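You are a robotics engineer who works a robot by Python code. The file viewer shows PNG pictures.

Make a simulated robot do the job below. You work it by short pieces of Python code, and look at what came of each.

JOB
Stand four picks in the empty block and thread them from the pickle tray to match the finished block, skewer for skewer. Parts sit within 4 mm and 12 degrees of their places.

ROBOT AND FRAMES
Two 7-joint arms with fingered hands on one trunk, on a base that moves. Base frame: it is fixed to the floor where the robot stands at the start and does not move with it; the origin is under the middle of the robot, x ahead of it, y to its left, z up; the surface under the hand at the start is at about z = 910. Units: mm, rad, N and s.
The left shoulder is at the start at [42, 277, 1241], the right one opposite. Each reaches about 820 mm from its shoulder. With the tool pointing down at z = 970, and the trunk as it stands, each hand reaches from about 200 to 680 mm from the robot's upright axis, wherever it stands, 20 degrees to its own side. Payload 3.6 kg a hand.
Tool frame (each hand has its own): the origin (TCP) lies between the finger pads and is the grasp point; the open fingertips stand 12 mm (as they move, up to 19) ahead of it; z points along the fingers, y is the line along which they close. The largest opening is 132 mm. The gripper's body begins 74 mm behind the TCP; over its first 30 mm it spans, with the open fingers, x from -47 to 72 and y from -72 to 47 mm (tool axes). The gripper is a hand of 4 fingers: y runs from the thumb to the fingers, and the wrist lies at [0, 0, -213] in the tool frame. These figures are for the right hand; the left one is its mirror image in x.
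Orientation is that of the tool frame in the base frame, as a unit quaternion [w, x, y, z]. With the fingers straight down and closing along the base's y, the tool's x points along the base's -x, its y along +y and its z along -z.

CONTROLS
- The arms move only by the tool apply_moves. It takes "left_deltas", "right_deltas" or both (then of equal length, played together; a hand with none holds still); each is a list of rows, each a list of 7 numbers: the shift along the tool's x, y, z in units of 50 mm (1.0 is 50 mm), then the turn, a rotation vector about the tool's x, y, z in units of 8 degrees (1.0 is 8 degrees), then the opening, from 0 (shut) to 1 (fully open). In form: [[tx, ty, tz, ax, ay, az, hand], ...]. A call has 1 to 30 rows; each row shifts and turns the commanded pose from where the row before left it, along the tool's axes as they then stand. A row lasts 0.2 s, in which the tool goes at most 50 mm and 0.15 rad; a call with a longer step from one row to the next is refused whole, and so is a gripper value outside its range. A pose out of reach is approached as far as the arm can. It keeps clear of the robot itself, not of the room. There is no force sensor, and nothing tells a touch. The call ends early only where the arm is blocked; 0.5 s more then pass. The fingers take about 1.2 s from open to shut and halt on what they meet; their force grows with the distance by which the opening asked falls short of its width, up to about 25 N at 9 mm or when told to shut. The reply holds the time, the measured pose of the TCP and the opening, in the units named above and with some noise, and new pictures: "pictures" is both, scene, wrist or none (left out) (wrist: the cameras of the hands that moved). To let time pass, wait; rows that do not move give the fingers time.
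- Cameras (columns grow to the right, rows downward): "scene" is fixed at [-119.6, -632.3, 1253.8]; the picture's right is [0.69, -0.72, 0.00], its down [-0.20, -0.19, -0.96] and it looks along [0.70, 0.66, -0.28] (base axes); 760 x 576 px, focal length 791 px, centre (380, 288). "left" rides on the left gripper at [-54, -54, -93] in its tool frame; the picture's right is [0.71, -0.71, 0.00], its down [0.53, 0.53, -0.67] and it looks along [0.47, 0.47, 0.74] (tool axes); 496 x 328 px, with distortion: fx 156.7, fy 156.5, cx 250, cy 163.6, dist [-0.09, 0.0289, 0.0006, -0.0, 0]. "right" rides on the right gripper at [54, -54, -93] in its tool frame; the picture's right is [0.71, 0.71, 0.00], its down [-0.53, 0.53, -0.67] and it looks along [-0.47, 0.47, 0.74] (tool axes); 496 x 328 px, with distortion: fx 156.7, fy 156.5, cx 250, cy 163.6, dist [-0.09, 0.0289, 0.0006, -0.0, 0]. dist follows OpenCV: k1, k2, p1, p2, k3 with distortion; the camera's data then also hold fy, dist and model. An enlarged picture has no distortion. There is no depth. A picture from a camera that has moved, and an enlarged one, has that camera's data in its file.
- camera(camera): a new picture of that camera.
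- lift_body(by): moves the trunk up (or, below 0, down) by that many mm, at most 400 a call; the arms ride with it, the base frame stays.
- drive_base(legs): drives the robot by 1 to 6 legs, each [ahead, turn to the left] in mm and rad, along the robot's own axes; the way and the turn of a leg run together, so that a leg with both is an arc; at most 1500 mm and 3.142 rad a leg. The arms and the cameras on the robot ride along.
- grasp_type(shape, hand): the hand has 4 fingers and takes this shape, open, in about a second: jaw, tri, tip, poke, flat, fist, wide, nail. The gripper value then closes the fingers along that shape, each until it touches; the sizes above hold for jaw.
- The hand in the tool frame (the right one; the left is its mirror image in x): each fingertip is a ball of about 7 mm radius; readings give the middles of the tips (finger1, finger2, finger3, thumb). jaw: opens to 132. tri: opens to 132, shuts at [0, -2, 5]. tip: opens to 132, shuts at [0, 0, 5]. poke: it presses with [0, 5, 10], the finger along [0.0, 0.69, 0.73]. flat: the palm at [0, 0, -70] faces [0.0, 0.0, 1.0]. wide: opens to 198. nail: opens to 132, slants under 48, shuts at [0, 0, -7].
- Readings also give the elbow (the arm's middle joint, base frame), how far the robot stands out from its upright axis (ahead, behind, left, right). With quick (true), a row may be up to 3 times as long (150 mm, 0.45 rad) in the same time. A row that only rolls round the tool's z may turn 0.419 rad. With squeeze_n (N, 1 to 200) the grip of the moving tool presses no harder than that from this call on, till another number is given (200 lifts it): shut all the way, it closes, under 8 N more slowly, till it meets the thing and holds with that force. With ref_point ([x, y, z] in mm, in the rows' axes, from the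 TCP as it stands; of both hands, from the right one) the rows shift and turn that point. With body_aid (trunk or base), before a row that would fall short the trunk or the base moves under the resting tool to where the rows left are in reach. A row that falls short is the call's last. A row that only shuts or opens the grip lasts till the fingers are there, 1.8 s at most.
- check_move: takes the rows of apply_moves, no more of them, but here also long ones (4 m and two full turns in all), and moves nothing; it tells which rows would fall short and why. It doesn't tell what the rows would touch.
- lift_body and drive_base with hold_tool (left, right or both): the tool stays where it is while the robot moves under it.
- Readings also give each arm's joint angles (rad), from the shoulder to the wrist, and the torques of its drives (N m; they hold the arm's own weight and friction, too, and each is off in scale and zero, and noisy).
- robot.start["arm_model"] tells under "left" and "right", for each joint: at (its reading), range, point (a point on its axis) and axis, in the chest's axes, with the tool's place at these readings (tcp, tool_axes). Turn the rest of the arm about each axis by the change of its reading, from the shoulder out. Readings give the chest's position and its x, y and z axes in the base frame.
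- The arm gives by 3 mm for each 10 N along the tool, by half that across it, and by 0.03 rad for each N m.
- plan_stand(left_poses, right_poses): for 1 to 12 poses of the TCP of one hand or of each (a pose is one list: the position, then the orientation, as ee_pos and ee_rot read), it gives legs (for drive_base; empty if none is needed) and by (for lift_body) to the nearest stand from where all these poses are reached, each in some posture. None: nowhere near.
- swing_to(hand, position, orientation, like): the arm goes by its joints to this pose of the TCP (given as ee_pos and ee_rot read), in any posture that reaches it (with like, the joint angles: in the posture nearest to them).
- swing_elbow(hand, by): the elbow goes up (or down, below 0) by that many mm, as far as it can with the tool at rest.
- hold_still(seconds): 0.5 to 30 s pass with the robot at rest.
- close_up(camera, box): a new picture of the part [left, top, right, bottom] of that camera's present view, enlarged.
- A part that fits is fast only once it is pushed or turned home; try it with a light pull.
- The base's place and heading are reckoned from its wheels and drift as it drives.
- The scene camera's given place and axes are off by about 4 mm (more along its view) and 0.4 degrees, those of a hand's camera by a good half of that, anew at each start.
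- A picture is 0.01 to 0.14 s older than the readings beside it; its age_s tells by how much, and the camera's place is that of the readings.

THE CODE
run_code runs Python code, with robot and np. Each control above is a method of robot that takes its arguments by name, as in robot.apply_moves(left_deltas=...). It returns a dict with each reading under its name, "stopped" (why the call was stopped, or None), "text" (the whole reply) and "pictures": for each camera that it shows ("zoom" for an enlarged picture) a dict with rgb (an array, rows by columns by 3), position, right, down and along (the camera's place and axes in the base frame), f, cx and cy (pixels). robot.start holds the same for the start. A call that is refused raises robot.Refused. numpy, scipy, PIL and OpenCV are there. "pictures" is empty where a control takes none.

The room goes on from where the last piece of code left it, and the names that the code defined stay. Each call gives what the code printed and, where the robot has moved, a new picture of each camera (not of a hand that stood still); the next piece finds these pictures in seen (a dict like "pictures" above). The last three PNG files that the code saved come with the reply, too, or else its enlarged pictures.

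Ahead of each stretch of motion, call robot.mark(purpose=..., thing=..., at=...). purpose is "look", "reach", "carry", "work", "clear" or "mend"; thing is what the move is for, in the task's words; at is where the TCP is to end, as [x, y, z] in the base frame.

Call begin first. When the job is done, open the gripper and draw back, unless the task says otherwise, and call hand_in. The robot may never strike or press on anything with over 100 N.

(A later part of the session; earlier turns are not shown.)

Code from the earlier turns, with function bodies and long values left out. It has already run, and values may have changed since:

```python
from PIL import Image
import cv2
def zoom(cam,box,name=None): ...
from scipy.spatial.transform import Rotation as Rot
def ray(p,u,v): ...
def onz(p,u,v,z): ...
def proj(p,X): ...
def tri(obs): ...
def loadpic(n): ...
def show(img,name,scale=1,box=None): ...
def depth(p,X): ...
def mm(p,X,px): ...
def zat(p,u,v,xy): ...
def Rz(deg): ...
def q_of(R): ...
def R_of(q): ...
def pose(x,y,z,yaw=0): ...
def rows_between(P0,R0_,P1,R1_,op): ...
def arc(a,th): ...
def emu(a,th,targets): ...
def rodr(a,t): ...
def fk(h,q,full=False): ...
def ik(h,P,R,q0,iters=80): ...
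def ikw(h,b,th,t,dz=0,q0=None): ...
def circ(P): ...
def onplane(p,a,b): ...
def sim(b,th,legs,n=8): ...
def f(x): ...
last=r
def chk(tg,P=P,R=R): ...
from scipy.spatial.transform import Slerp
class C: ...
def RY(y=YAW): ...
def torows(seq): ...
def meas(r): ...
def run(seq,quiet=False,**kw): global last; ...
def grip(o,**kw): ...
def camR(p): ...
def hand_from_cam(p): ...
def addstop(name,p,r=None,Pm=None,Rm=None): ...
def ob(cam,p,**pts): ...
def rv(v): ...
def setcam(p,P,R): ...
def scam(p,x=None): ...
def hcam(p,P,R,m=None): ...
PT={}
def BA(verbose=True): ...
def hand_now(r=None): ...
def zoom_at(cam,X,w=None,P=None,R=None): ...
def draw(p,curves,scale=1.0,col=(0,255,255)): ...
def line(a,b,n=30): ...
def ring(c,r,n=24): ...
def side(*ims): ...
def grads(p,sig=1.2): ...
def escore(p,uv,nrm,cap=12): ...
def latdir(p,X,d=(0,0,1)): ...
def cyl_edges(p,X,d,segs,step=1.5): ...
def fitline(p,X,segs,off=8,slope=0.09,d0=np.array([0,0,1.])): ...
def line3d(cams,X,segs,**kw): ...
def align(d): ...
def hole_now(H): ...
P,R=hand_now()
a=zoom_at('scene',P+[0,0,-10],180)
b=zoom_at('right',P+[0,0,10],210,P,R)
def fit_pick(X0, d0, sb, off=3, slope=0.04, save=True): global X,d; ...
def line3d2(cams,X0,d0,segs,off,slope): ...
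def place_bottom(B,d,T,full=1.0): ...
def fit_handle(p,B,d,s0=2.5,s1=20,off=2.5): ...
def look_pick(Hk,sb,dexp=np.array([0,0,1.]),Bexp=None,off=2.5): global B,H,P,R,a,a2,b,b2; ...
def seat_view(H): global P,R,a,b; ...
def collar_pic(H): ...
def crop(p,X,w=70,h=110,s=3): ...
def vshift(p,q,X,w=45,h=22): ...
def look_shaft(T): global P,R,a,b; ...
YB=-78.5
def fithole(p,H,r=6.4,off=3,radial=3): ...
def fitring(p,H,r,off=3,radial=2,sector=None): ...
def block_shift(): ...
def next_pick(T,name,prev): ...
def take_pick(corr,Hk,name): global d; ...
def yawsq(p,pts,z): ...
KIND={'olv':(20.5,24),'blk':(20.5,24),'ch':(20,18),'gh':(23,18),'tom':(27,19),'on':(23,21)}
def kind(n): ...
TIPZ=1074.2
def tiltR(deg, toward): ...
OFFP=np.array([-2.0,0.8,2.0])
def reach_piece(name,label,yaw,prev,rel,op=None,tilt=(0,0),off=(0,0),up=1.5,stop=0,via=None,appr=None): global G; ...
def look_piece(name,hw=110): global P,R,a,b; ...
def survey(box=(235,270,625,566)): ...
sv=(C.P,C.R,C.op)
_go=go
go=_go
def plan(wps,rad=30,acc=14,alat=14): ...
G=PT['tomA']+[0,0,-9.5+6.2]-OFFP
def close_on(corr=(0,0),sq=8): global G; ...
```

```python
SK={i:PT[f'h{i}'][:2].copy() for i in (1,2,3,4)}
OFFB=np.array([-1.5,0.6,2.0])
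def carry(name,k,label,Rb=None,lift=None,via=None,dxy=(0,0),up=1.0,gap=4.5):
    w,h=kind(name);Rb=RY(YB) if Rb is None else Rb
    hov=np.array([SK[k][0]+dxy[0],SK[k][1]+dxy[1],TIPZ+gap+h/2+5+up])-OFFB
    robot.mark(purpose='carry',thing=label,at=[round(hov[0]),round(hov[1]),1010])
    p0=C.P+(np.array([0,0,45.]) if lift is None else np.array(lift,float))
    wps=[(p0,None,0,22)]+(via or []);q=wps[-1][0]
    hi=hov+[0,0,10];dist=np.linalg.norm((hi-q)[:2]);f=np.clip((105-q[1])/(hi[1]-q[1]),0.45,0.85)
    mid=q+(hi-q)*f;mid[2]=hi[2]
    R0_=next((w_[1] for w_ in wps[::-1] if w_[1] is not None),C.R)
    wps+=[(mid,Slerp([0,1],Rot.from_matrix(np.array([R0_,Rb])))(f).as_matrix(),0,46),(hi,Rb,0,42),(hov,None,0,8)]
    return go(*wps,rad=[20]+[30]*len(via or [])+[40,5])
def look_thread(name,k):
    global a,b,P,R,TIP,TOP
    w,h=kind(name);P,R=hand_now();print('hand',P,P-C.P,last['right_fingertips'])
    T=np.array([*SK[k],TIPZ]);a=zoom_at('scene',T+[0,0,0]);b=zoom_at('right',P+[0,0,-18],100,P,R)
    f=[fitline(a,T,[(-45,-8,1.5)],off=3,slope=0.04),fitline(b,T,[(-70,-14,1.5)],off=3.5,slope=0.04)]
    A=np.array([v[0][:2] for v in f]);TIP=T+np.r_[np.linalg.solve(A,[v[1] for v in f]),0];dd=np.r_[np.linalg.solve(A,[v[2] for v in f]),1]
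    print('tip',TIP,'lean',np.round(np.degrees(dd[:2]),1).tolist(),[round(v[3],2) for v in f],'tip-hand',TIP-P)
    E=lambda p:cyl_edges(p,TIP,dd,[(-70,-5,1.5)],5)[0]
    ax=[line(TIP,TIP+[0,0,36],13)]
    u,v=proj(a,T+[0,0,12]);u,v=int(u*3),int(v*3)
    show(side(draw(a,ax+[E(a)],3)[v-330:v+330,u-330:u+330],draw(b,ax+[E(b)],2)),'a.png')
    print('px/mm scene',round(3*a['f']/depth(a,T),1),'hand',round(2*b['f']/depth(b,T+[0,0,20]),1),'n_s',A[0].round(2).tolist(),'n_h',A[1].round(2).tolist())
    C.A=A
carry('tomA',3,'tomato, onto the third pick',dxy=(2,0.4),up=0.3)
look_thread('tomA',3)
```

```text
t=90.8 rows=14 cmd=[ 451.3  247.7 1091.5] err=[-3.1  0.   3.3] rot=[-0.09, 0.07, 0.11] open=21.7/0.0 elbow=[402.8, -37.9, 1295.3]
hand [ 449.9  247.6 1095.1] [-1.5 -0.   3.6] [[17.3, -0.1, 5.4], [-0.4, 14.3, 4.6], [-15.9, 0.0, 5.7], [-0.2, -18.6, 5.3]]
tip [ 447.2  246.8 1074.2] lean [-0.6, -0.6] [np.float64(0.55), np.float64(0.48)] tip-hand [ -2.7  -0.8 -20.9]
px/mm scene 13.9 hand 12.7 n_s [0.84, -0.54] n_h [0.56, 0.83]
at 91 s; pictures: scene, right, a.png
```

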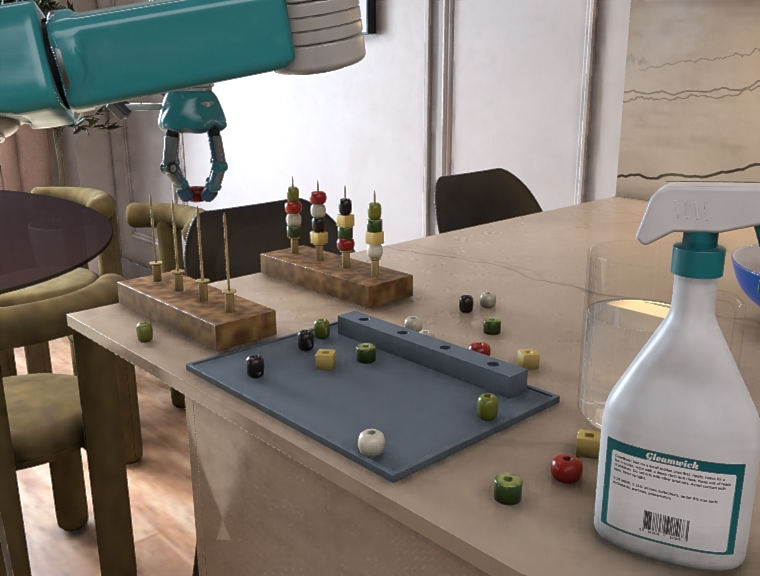

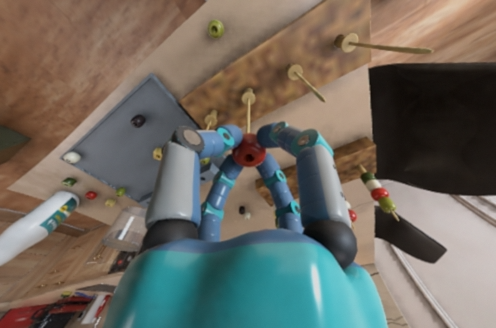

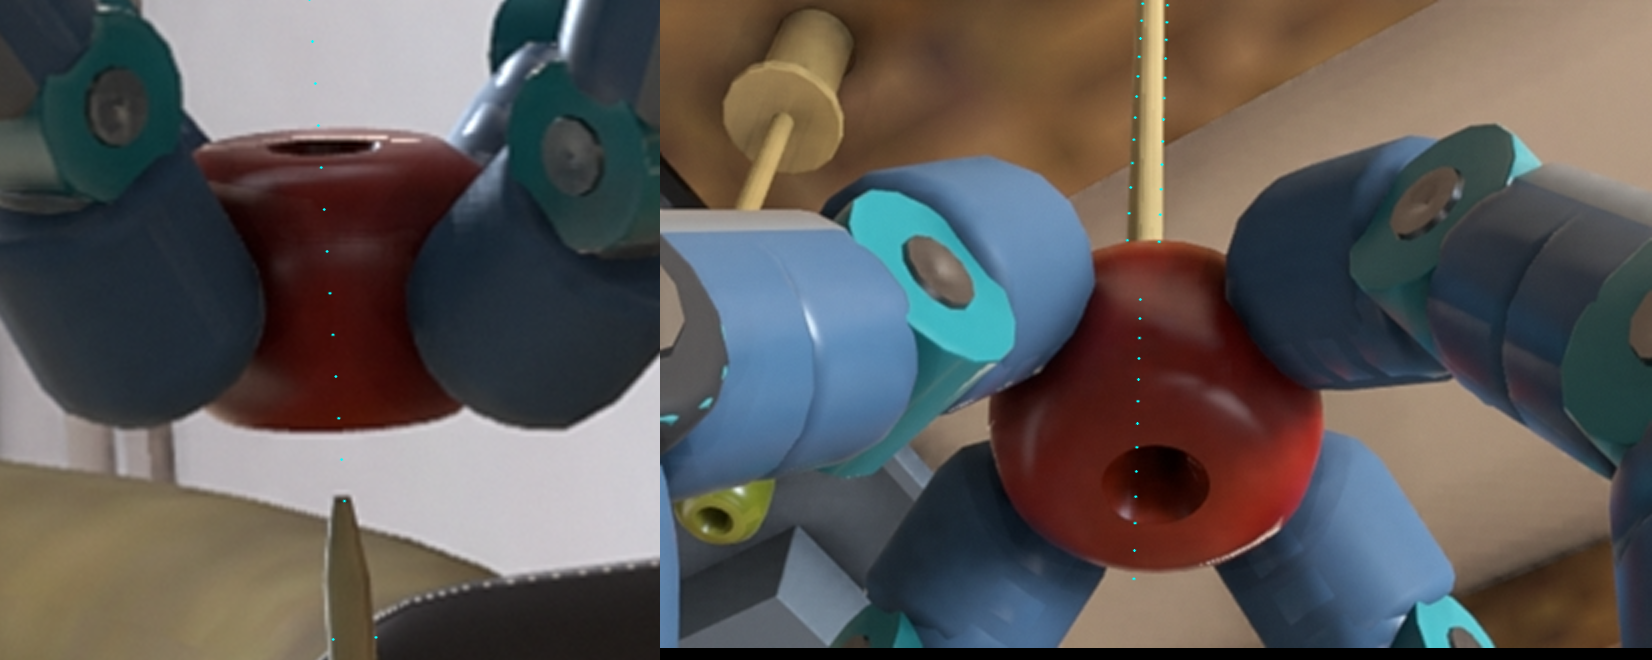

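```python
sh=-0.1*np.r_[C.A[0],0]-1.35*np.r_[C.A[1],0]
t0=C.P+sh
r=run([(C.P+sh*0.7+[0,0,-1],C.R,0),(t0+[0,0,-3],C.R,0),(t0+[0,0,-7],C.R,0),(t0+[0,0,-14],C.R,0),(t0+[0,0,-23],C.R,0),(t0+[0,0,-32],C.R,0)])
def look_down(k,zc=None):
    global a,b,P,R
    P,R=hand_now();print('hand',P,P-C.P,last['right_fingertips'])
    a=zoom_at('scene',[*SK[k],1020],180);b=zoom_at('right',P+[0,0,-5],150,P,R)
    cv=[ring([*SK[k],946.1],6.9),ring([*SK[k],TIPZ],1)]
    show(side(draw(a,cv,1.3)[:,250:750],draw(b,[],1.6)),'a.png')
look_down(3)
```

```text
t=92.5 rows=6 cmd=[ 450.5  246.6 1059.5] err=[-3.4  2.5  2.8] rot=[0.0, 0.0, 0.11] open=21.5/0.0 elbow=[404.2, -39.5, 1278.1]
hand [ 448.8  249.  1061.7] [-1.7  2.4  2.2] [[17.3, -0.1, 5.4], [-0.4, 14.3, 4.6], [-15.9, 0.0, 5.7], [-0.2, -18.6, 5.3]]
at 92 s; pictures: scene, right, a.png
```

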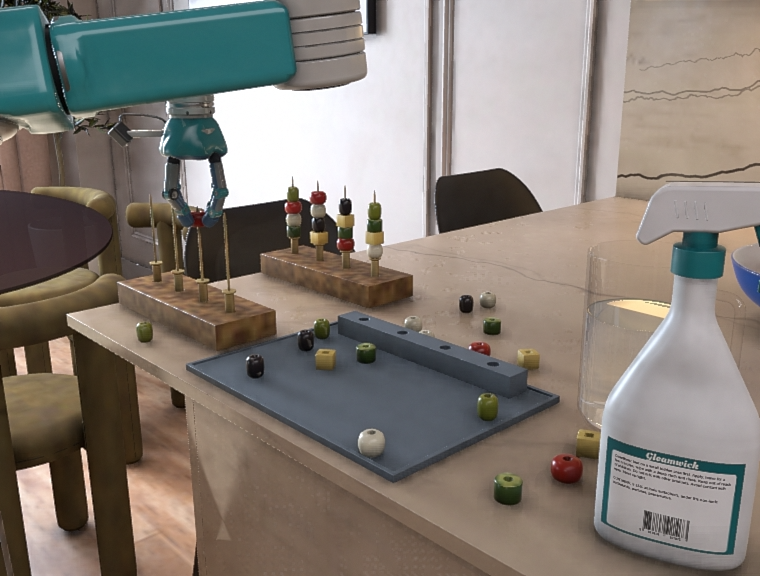

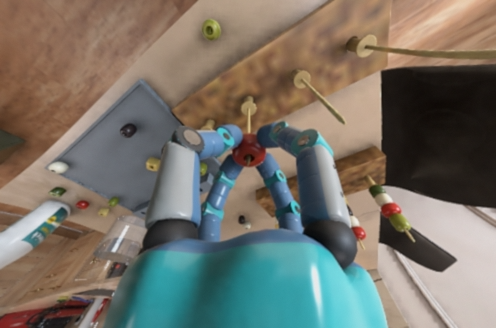

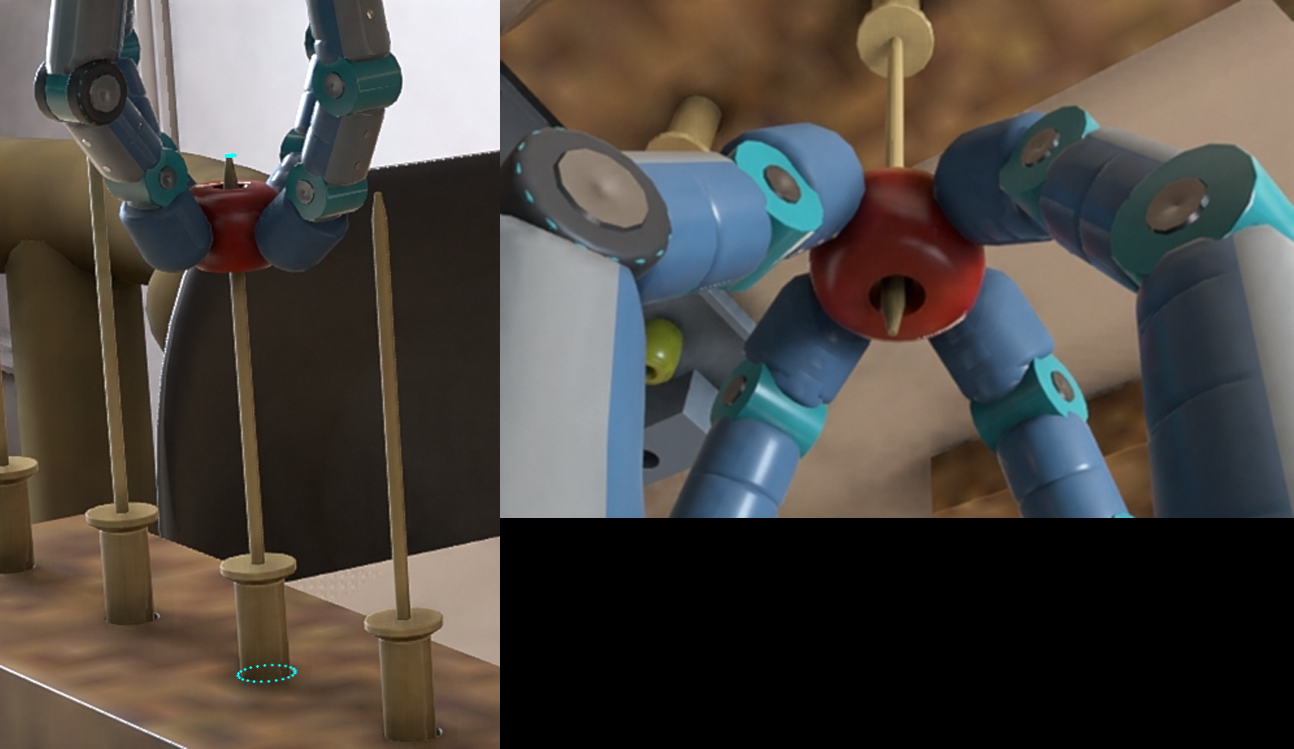

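```python
t1=np.array([C.P[0],C.P[1],1005.3])
r=run(plan([(t1,None,0,18)])+[(t1,C.R,37)])
look_down(3)
```

```text
t=94.4 rows=5 cmd=[ 450.5  246.6 1005.3] err=[-2.9  1.8  2.5] rot=[0.0, 0.0, 0.11] open=37.5/37.0 elbow=[406.3, -36.8, 1249.8]
hand [ 448.8  248.3 1008.3] [-1.7  1.7  3. ] [[24.7, 0.1, 4.9], [0.4, 25.3, 5.0], [-25.2, -0.8, 6.2], [-0.2, -24.7, 4.9]]
at 94 s; pictures: scene, right, a.png
```

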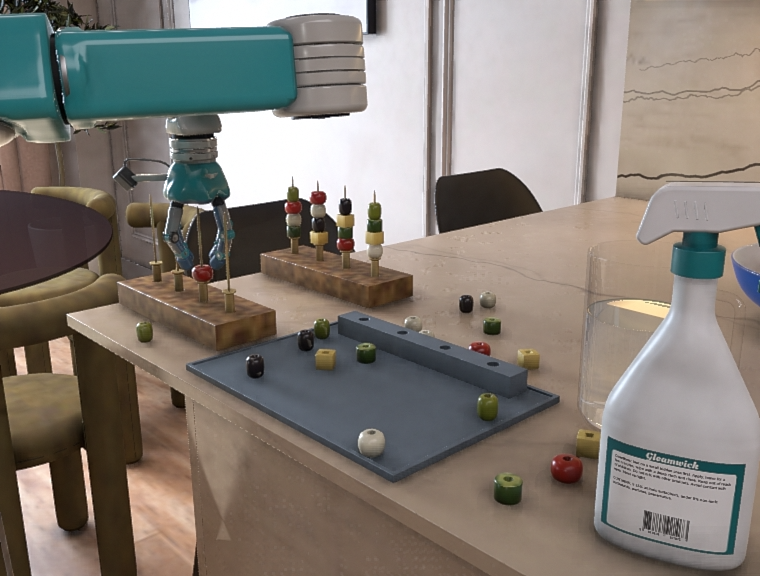

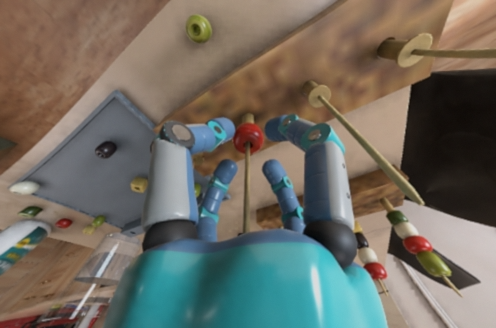

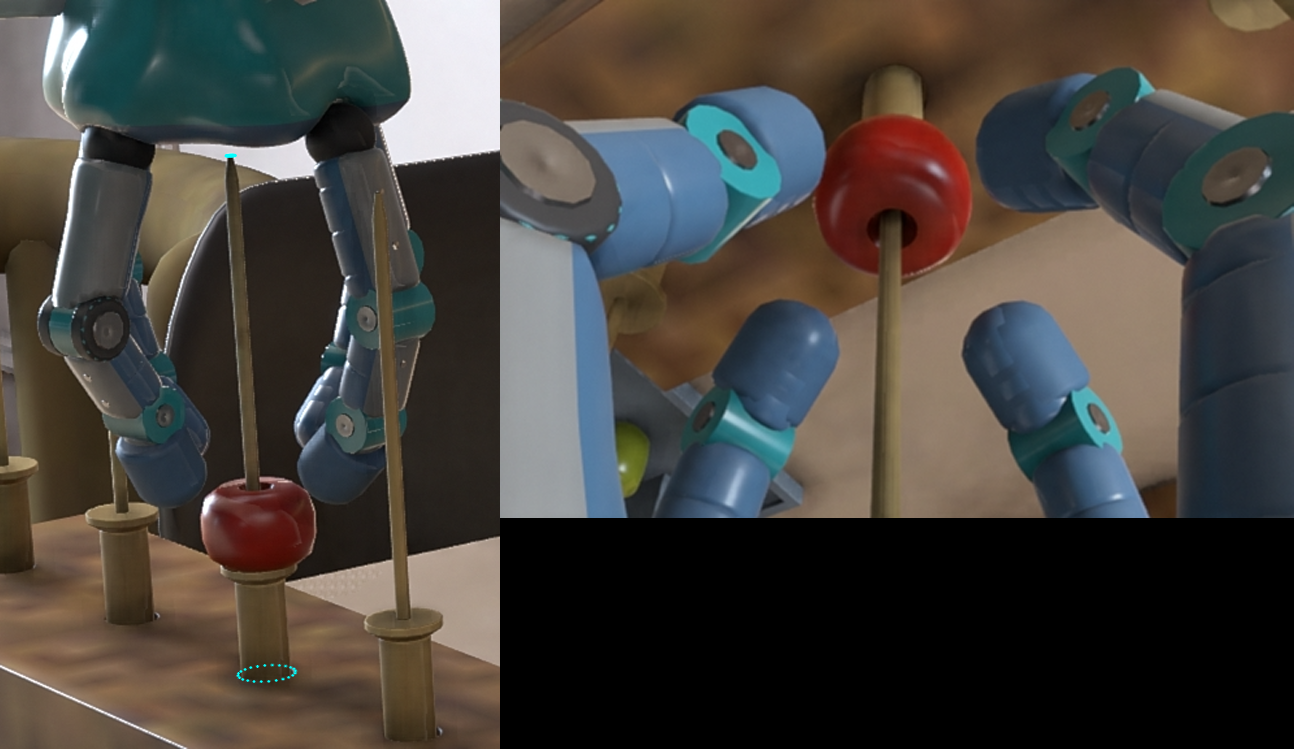

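```python
def reach_piece(name,label,yaw,prev,op=None,tilt=(0,0),off=(0,0),up=1.2,stop=None,via=None,appr=None,look=True):
    global G
    w,h=kind(name);op=op or w+15;stop=stop or h/2+15
    robot.mark(purpose='clear',thing=prev,at=[round(C.P[0]),round(C.P[1]),1100])
    Rg=tiltR(*tilt)@RY(yaw)
    cen=PT[name]-[0,0,h/2]+[off[0],off[1],up]
    G=cen-5*Rg[:,2]-OFFP
    robot.mark(purpose='reach',thing=label+' (drawing up from the skewer first)',at=G.round().tolist())
    ap=-Rg[:,2] if appr is None else np.array(appr,float)
    top=np.array([C.P[0],C.P[1],1108]);wps=[(top,None,C.op,34)]
    above=G+ap*(stop+45)
    if via is None:
        dy=max(top[1]-125,0);f=min(0.8,max(0.25,dy/max(top[1]-above[1],1)))
        mid=top+(above-top)*f;mid[2]=1102
        wps.append((mid,Slerp([0,1],Rot.from_matrix(np.array([C.R,Rg])))(min(f,0.7)).as_matrix(),C.op,46))
    else: wps+=list(via)
    wps+=[(above,Rg,op,46),(G+ap*stop,None,op,20)]
    r=go(*wps,rad=[14]+[40]*(len(wps)-3)+[24])
    if look: look_piece(name)
    return r
def square(X,yaw,w,n=6):
    c=[np.array(X)+Rz(yaw+90*i)@[w/2,w/2,0] for i in range(5)]
    return np.vstack([line(c[i],c[i+1],n) for i in range(4)])
CYAW={'chA':36.5,'chB':-36,'chC':29}
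def look_piece(name,hw=100):
    global a,b,P,R
    w,h=kind(name);P,R=hand_now();print('hand',P,P-C.P,last['right_fingertips'])
    X=PT[name];a=zoom_at('scene',X+[0,0,5]);b=zoom_at('right',X+[0,0,-3],hw,P,R)
    Xa=G+OFFP;Xa=Xa+R[:,2]*(X[2]-Xa[2])/R[2,2]+(P-C.P-OFFP)*[1,1,0]
    ax=[ring(X,4,12)]+([square(X,CYAW[name],20)] if name in CYAW else [])
    ia,ib=draw(a,ax),draw(b,ax,1.6)
    for im,p_,s_ in ((ia,a,1),(ib,b,1.6)):
        u,v=(proj(p_,Xa)+.5)*s_-.5;cv2.drawMarker(im,(int(round(u)),int(round(v))),(255,0,255),cv2.MARKER_CROSS,14,1)
    show(side(ia,ib),'a.png')
    C.A=np.array([latdir(a,X)[:2],latdir(b,X)[:2]])
    print('px/mm scene',round(a['f']/depth(a,X),1),'hand',round(1.6*b['f']/depth(b,X),1),'n_s',C.A[0].round(2).tolist(),'n_h',C.A[1].round(2).tolist(),'cross-ring',Xa-X)
reach_piece('chA','cheese for the second skewer',-53.5,'tomato on the third skewer',op=35,up=1.5)
```

```text
t=97.9 rows=16 cmd=[453.8   9.2 952.4] err=[-2.2  1.   3.5] rot=[0.1, 0.46, -0.09] open=35.7/35.0 elbow=[262.9, -177.5, 1291.0]
hand [452.2   9.9 956. ] [-1.5  0.7  3.6] [[23.8, 0.0, 5.2], [0.4, 25.3, 5.0], [-23.8, 0.5, 4.9], [0.2, -24.3, 5.0]]
px/mm scene 5.2 hand 8.8 n_s [0.75, -0.67] n_h [0.15, 0.99] cross-ring [ 0.5 -0.1  0. ]
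at 98 s; pictures: scene, right, a.png
```

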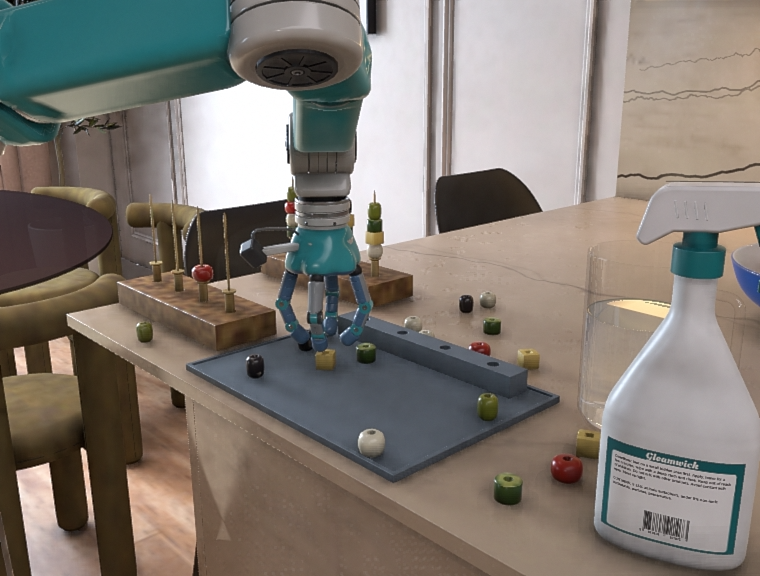

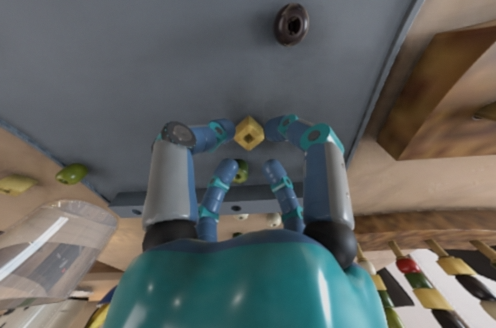

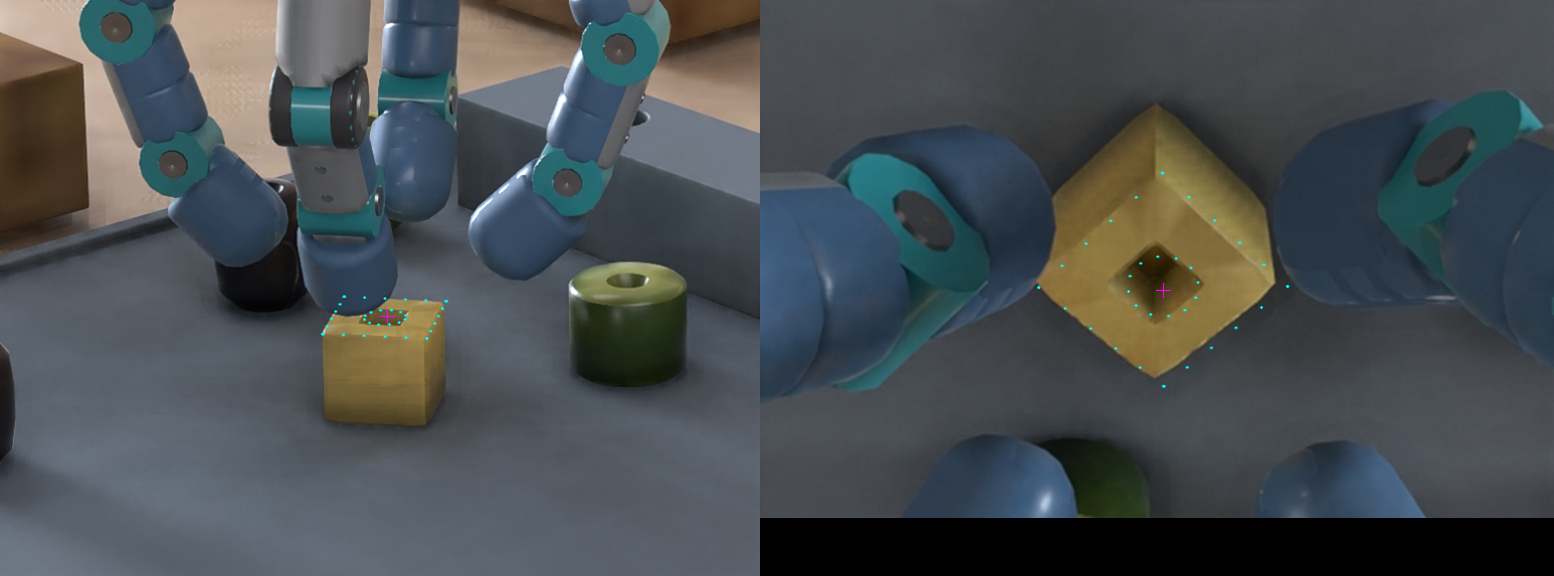

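```python
KIND['ch']=(19,18)
close_on((0.1,-0.7))
carry('chA',2,'cheese, onto the second pick',Rb=RY(-93.4),up=0.5)
look_thread('chA',2)
```

```text
t=100.1 rows=4 cmd=[453.9   8.5 928.4] err=[-4.   1.2  2.5] rot=[0.15, 0.31, -0.09] open=17.1/0.0 elbow=[274.6, -174.2, 1281.3]
[[14.2, -0.1, 4.9], [0.2, 15.5, 5.4], [-15.0, 0.8, 5.6], [-0.2, -16.3, 6.1]] 17.1
t=103.6 rows=14 cmd=[ 453.7  313.4 1091.2] err=[-1.2  0.3  3.1] rot=[0.0, 0.0, -0.25] open=16.8/0.0 elbow=[426.5, 25.6, 1291.5]
hand [ 454.1  313.3 1093.9] [ 0.5 -0.1  2.7] [[14.2, -0.1, 4.9], [0.0, 13.8, 4.8], [-13.5, 0.0, 5.2], [-0.5, -15.8, 5.2]]
tip [ 451.7  314.2 1074.2] lean [-0.2, 0.1] [np.float64(0.52), np.float64(0.6)] tip-hand [ -2.5   0.9 -19.7]
px/mm scene 13.3 hand 12.8 n_s [0.86, -0.52] n_h [0.76, 0.65]
at 104 s; pictures: scene, right, a.png
```

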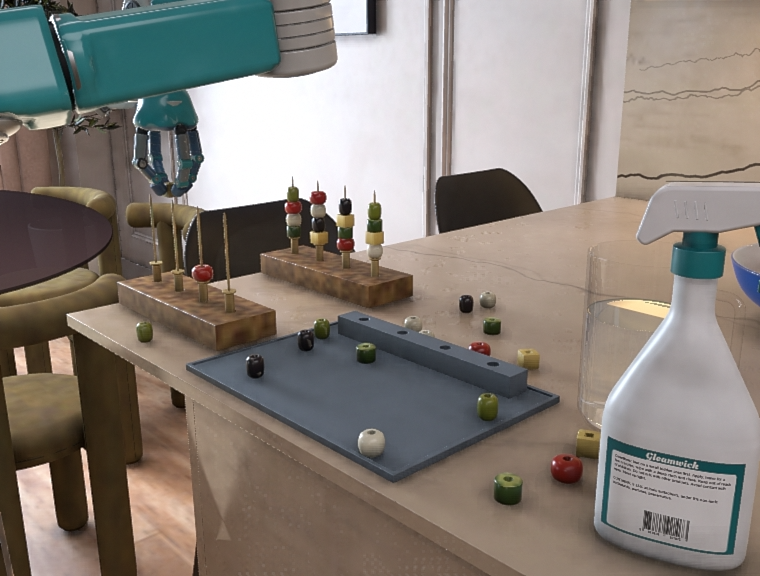

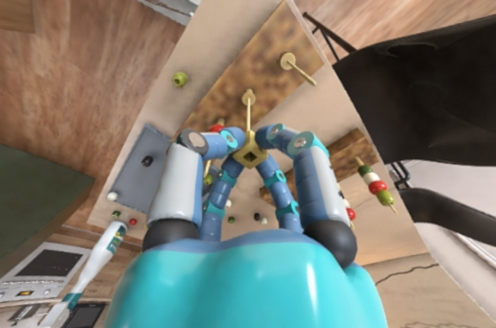

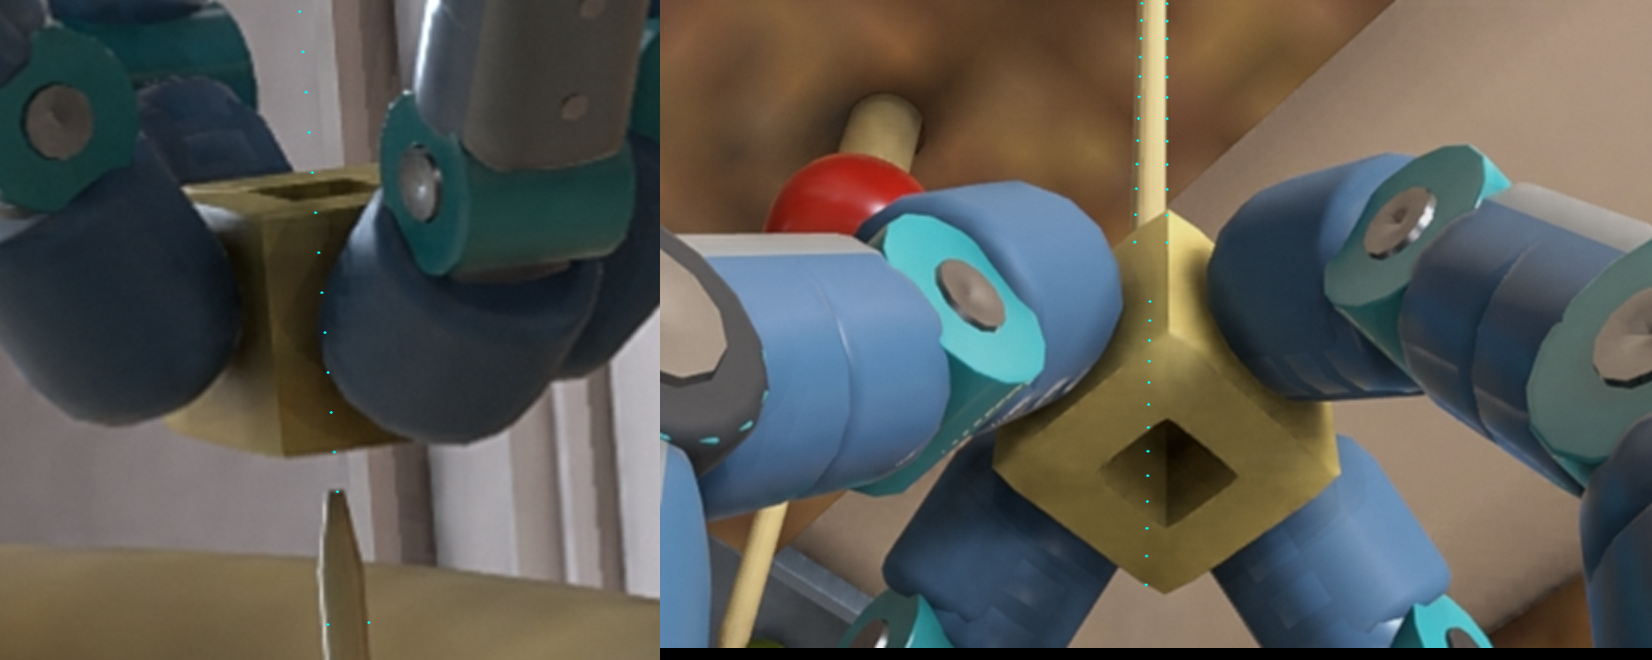

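```python
def thread(es,eh,zrel,rel,k,release=True):
    # es, eh: how far the piece's hole lies to the right of the tip in the scene and hand views (mm)
    sh=np.r_[np.linalg.solve(C.A,[-es,-eh]),0];t0=C.P+sh
    seq=[(C.P+sh*0.7+[0,0,-1],C.R,0),(t0+[0,0,-3],C.R,0),(t0+[0,0,-7],C.R,0),(t0+[0,0,-13],C.R,0),(t0+[0,0,-22],C.R,0)]
    z0=t0[2]-22;z1=zrel-2.5;n=max(1,int(np.ceil((z0-z1)/13)))
    for i in range(1,n+1):
        u=i/n;u=u*(1.35-0.35*u*u) if n>1 else 1;seq.append((np.array([t0[0],t0[1],z0+(z1-z0)*min(u,1)]),C.R,0))
    if release: seq.append((seq[-1][0],C.R,rel))
    run(seq);look_down(k)
thread(0.6,1.5,1007.5,29,2)
```

```text
t=106.7 rows=11 cmd=[ 452.4  312.5 1005. ] err=[-2.6  1.   1.8] rot=[0.0, 0.0, -0.25] open=28.8/29.0 elbow=[430.4, 24.6, 1245.9]
hand [ 450.9  313.2 1007.2] [-1.6  0.7  2.2] [[20.7, -0.2, 6.3], [-0.3, 20.0, 4.9], [-21.4, 0.4, 5.8], [0.9, -20.9, 5.6]]
at 107 s; pictures: scene, right, a.png
```

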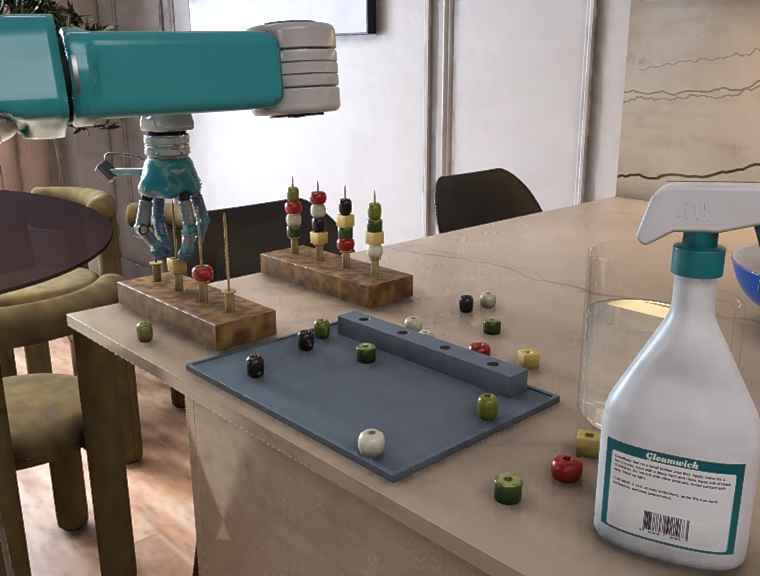

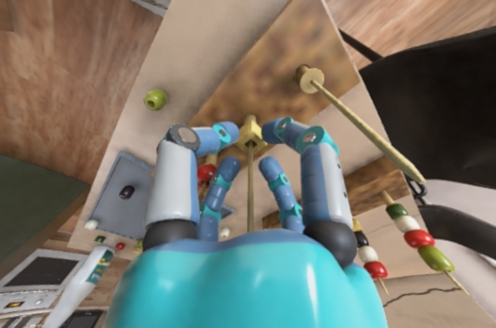

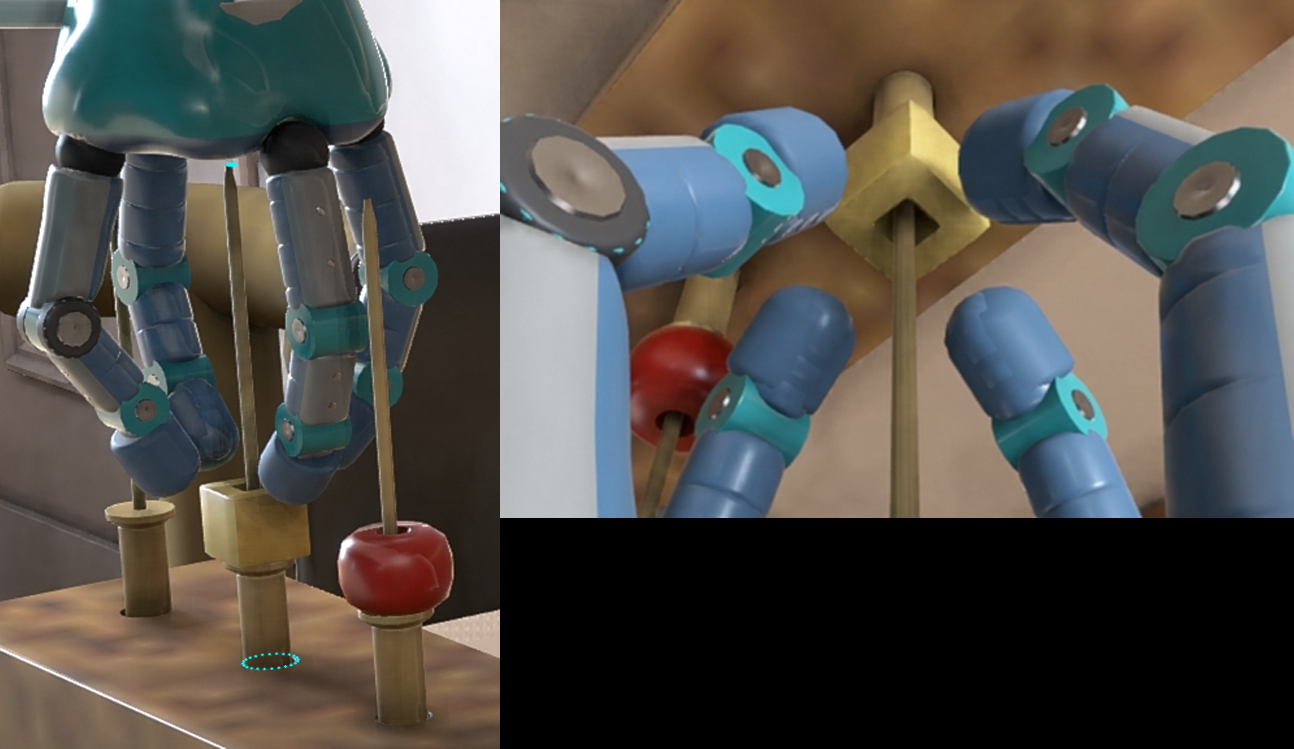

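```python
reach_piece('onA','onion for the fourth skewer',YB,'cheese on the second skewer',op=39,up=1.8)
```

```text
t=111.4 rows=21 cmd=[ 342.1 -174.8  955.8] err=[-2.7  0.1  2. ] rot=[-0.03, 0.32, -0.22] open=39.7/39.0 elbow=[124.2, -189.0, 1366.8]
hand [ 340.2 -174.6  958.4] [-1.9  0.2  2.6] [[26.1, -0.2, 5.1], [-0.5, 25.4, 5.4], [-25.5, 0.1, 4.6], [0.1, -25.7, 4.5]]
px/mm scene 6.7 hand 8.9 n_s [0.7, -0.71] n_h [0.55, 0.83] cross-ring [ 0.1 -0.6  0. ]
at 111 s; pictures: scene, right, a.png
```

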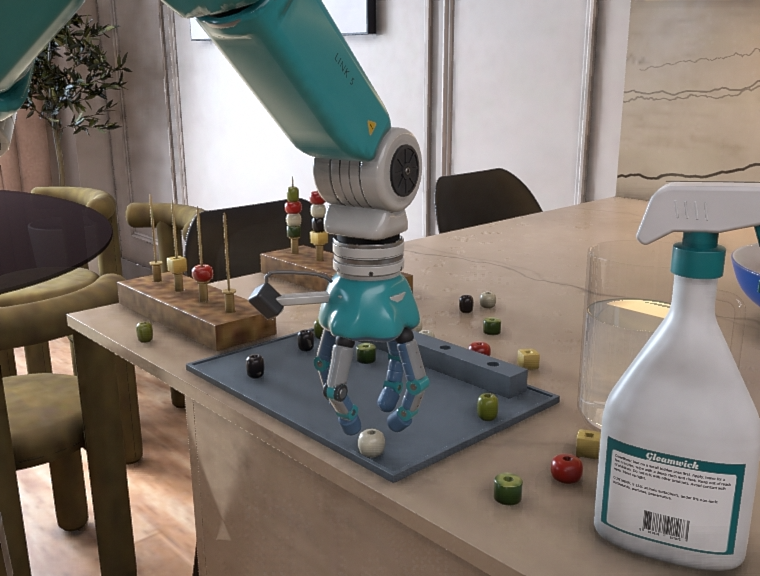

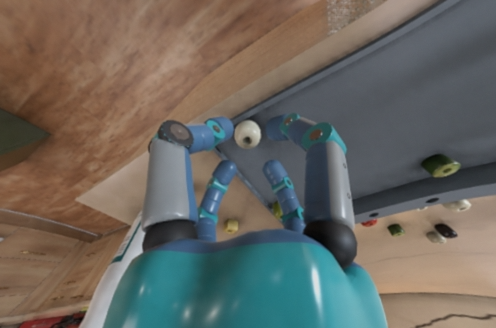

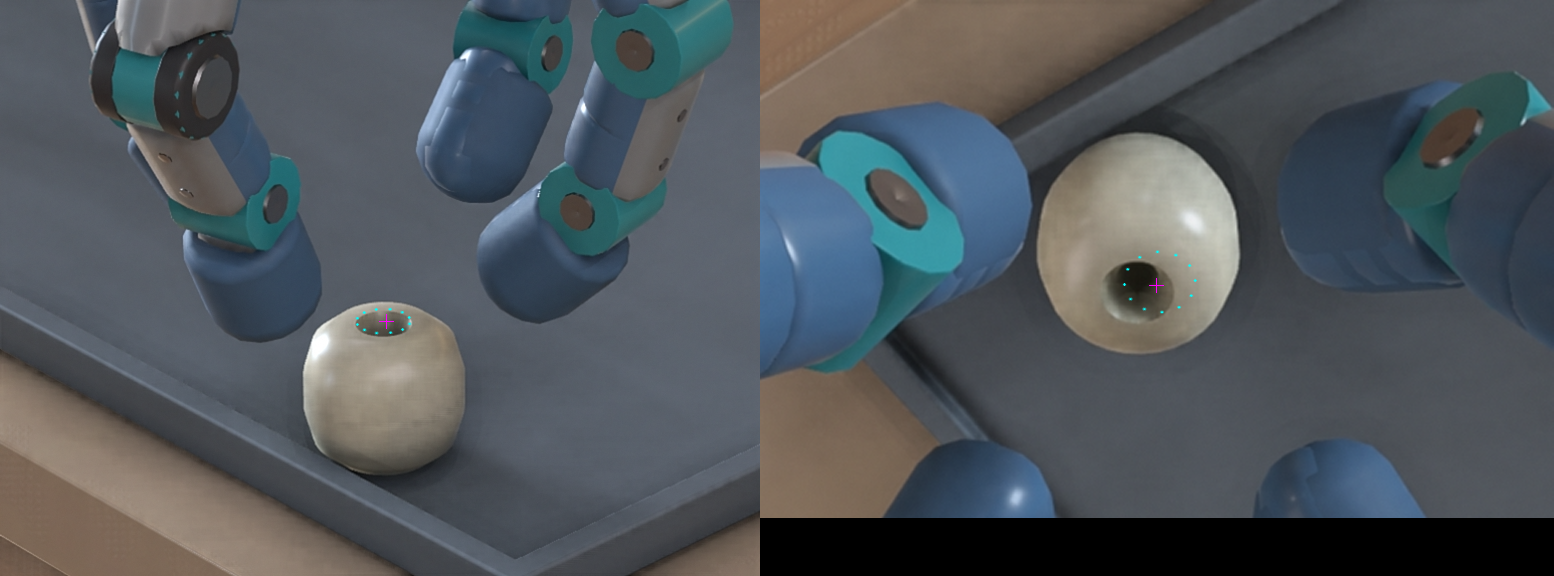

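```python
sW=scam(zoom('scene',[230,60,480,450]));WP=(P.copy(),R.copy(),np.array(last['right_elbow']))
Image.fromarray(draw(sW,[ring(P+[0,0,213],45),ring(P+[0,0,165],35),ring(P+[0,0,80],47),line(P,P+[0,0,250],26)],1.5)).save('b.png')
def grab(es,eh,**kw): return close_on(np.linalg.solve(C.A,[es,eh]),**kw)
grab(-0.4,-1.9)
carry('onA',4,'onion, onto the fourth pick',up=1.0,dxy=(-0.7,-0.7))
look_thread('onA',4)
```

```text
t=114.0 rows=4 cmd=[ 340.4 -175.9  930.3] err=[-2.5  1.4  3.1] rot=[-0.11, 0.23, -0.22] open=17.9/0.0 elbow=[140.1, -191.1, 1357.9]
[[14.6, -0.1, 6.3], [0.3, 15.9, 4.6], [-16.4, -0.7, 5.3], [0.2, -14.5, 4.8]] 17.9
t=117.4 rows=15 cmd=[ 444.7  180.2 1093.2] err=[-2.5  1.2  2.8] rot=[0.0, 0.0, -0.22] open=17.6/0.0 elbow=[361.4, -96.7, 1307.4]
hand [ 443.6  181.8 1096.1] [-1.2  1.6  2.9] [[14.6, -0.1, 6.3], [0.3, 15.9, 4.6], [-15.7, -0.1, 5.8], [0.2, -14.5, 4.8]]
tip [ 443.5  181.9 1074.2] lean [-0.4, -0.6] [np.float64(0.53), np.float64(0.45)] tip-hand [ -0.1   0.1 -21.9]
px/mm scene 14.6 hand 12.4 n_s [0.82, -0.57] n_h [0.56, 0.83]
at 117 s; pictures: scene, right, b.png, a.png
```

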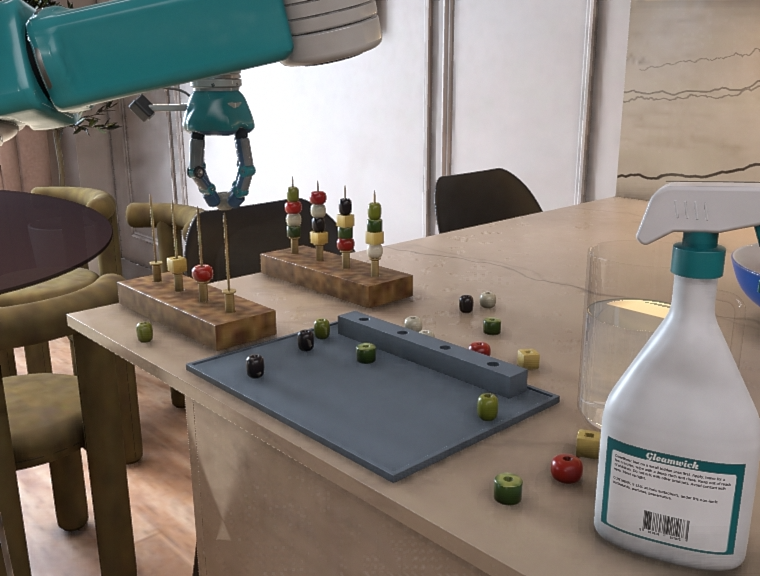

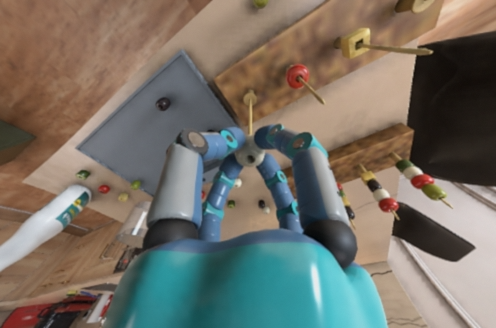

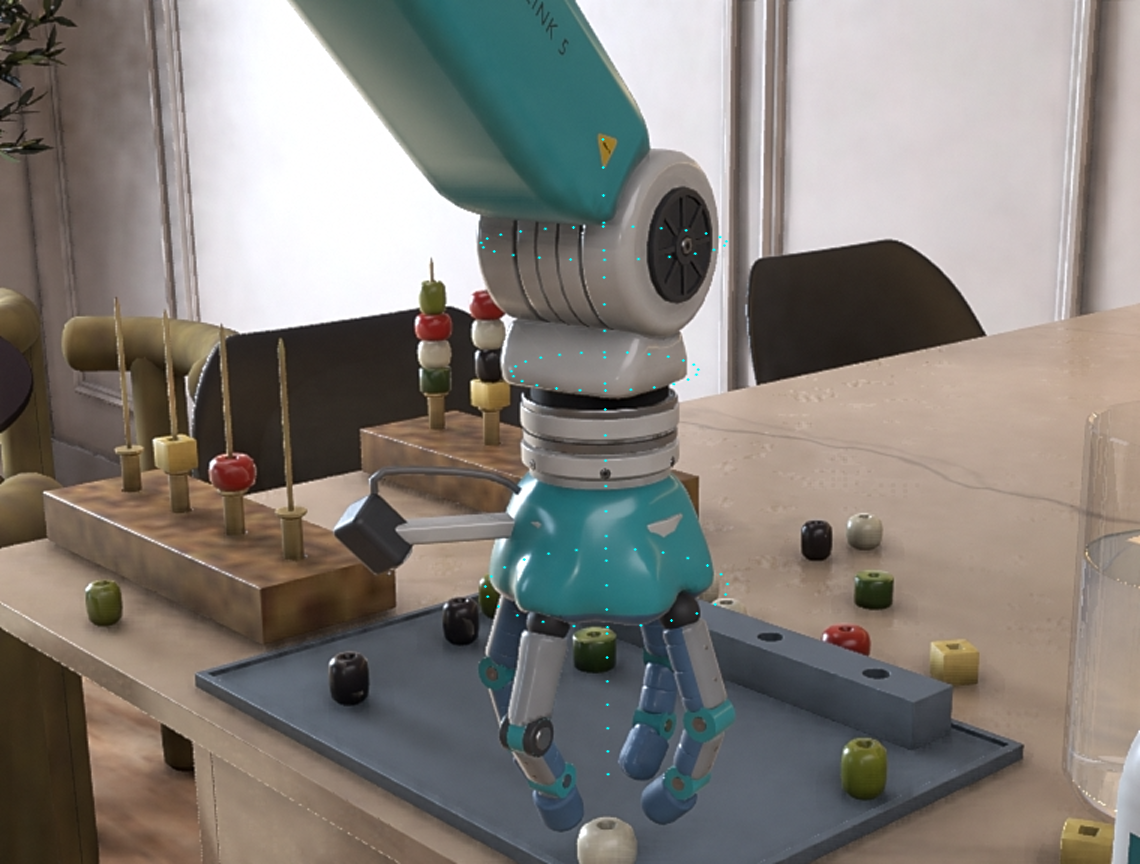

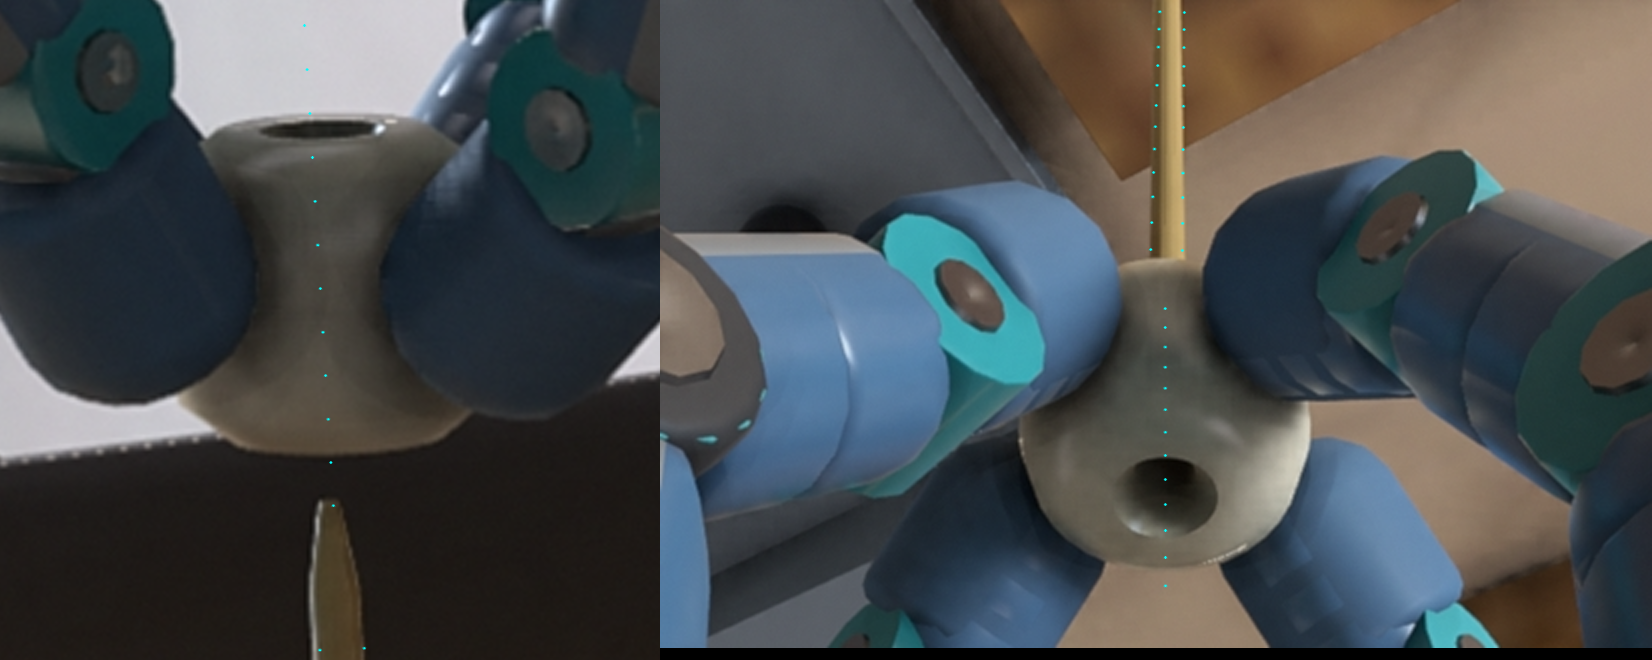

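```python
thread(0.4,0.0,1007.5,33,4)
```

```text
t=120.7 rows=12 cmd=[ 444.4  180.5 1005. ] err=[-3.3  0.6  1.9] rot=[0.0, 0.0, -0.22] open=34.7/33.0 elbow=[369.4, -93.3, 1262.8]
hand [ 442.5  181.3 1007.5] [-1.9  0.9  2.5] [[23.4, 0.0, 4.8], [0.5, 22.7, 4.9], [-23.8, -0.5, 4.8], [0.3, -23.2, 4.5]]
at 121 s; pictures: scene, right, a.png
```

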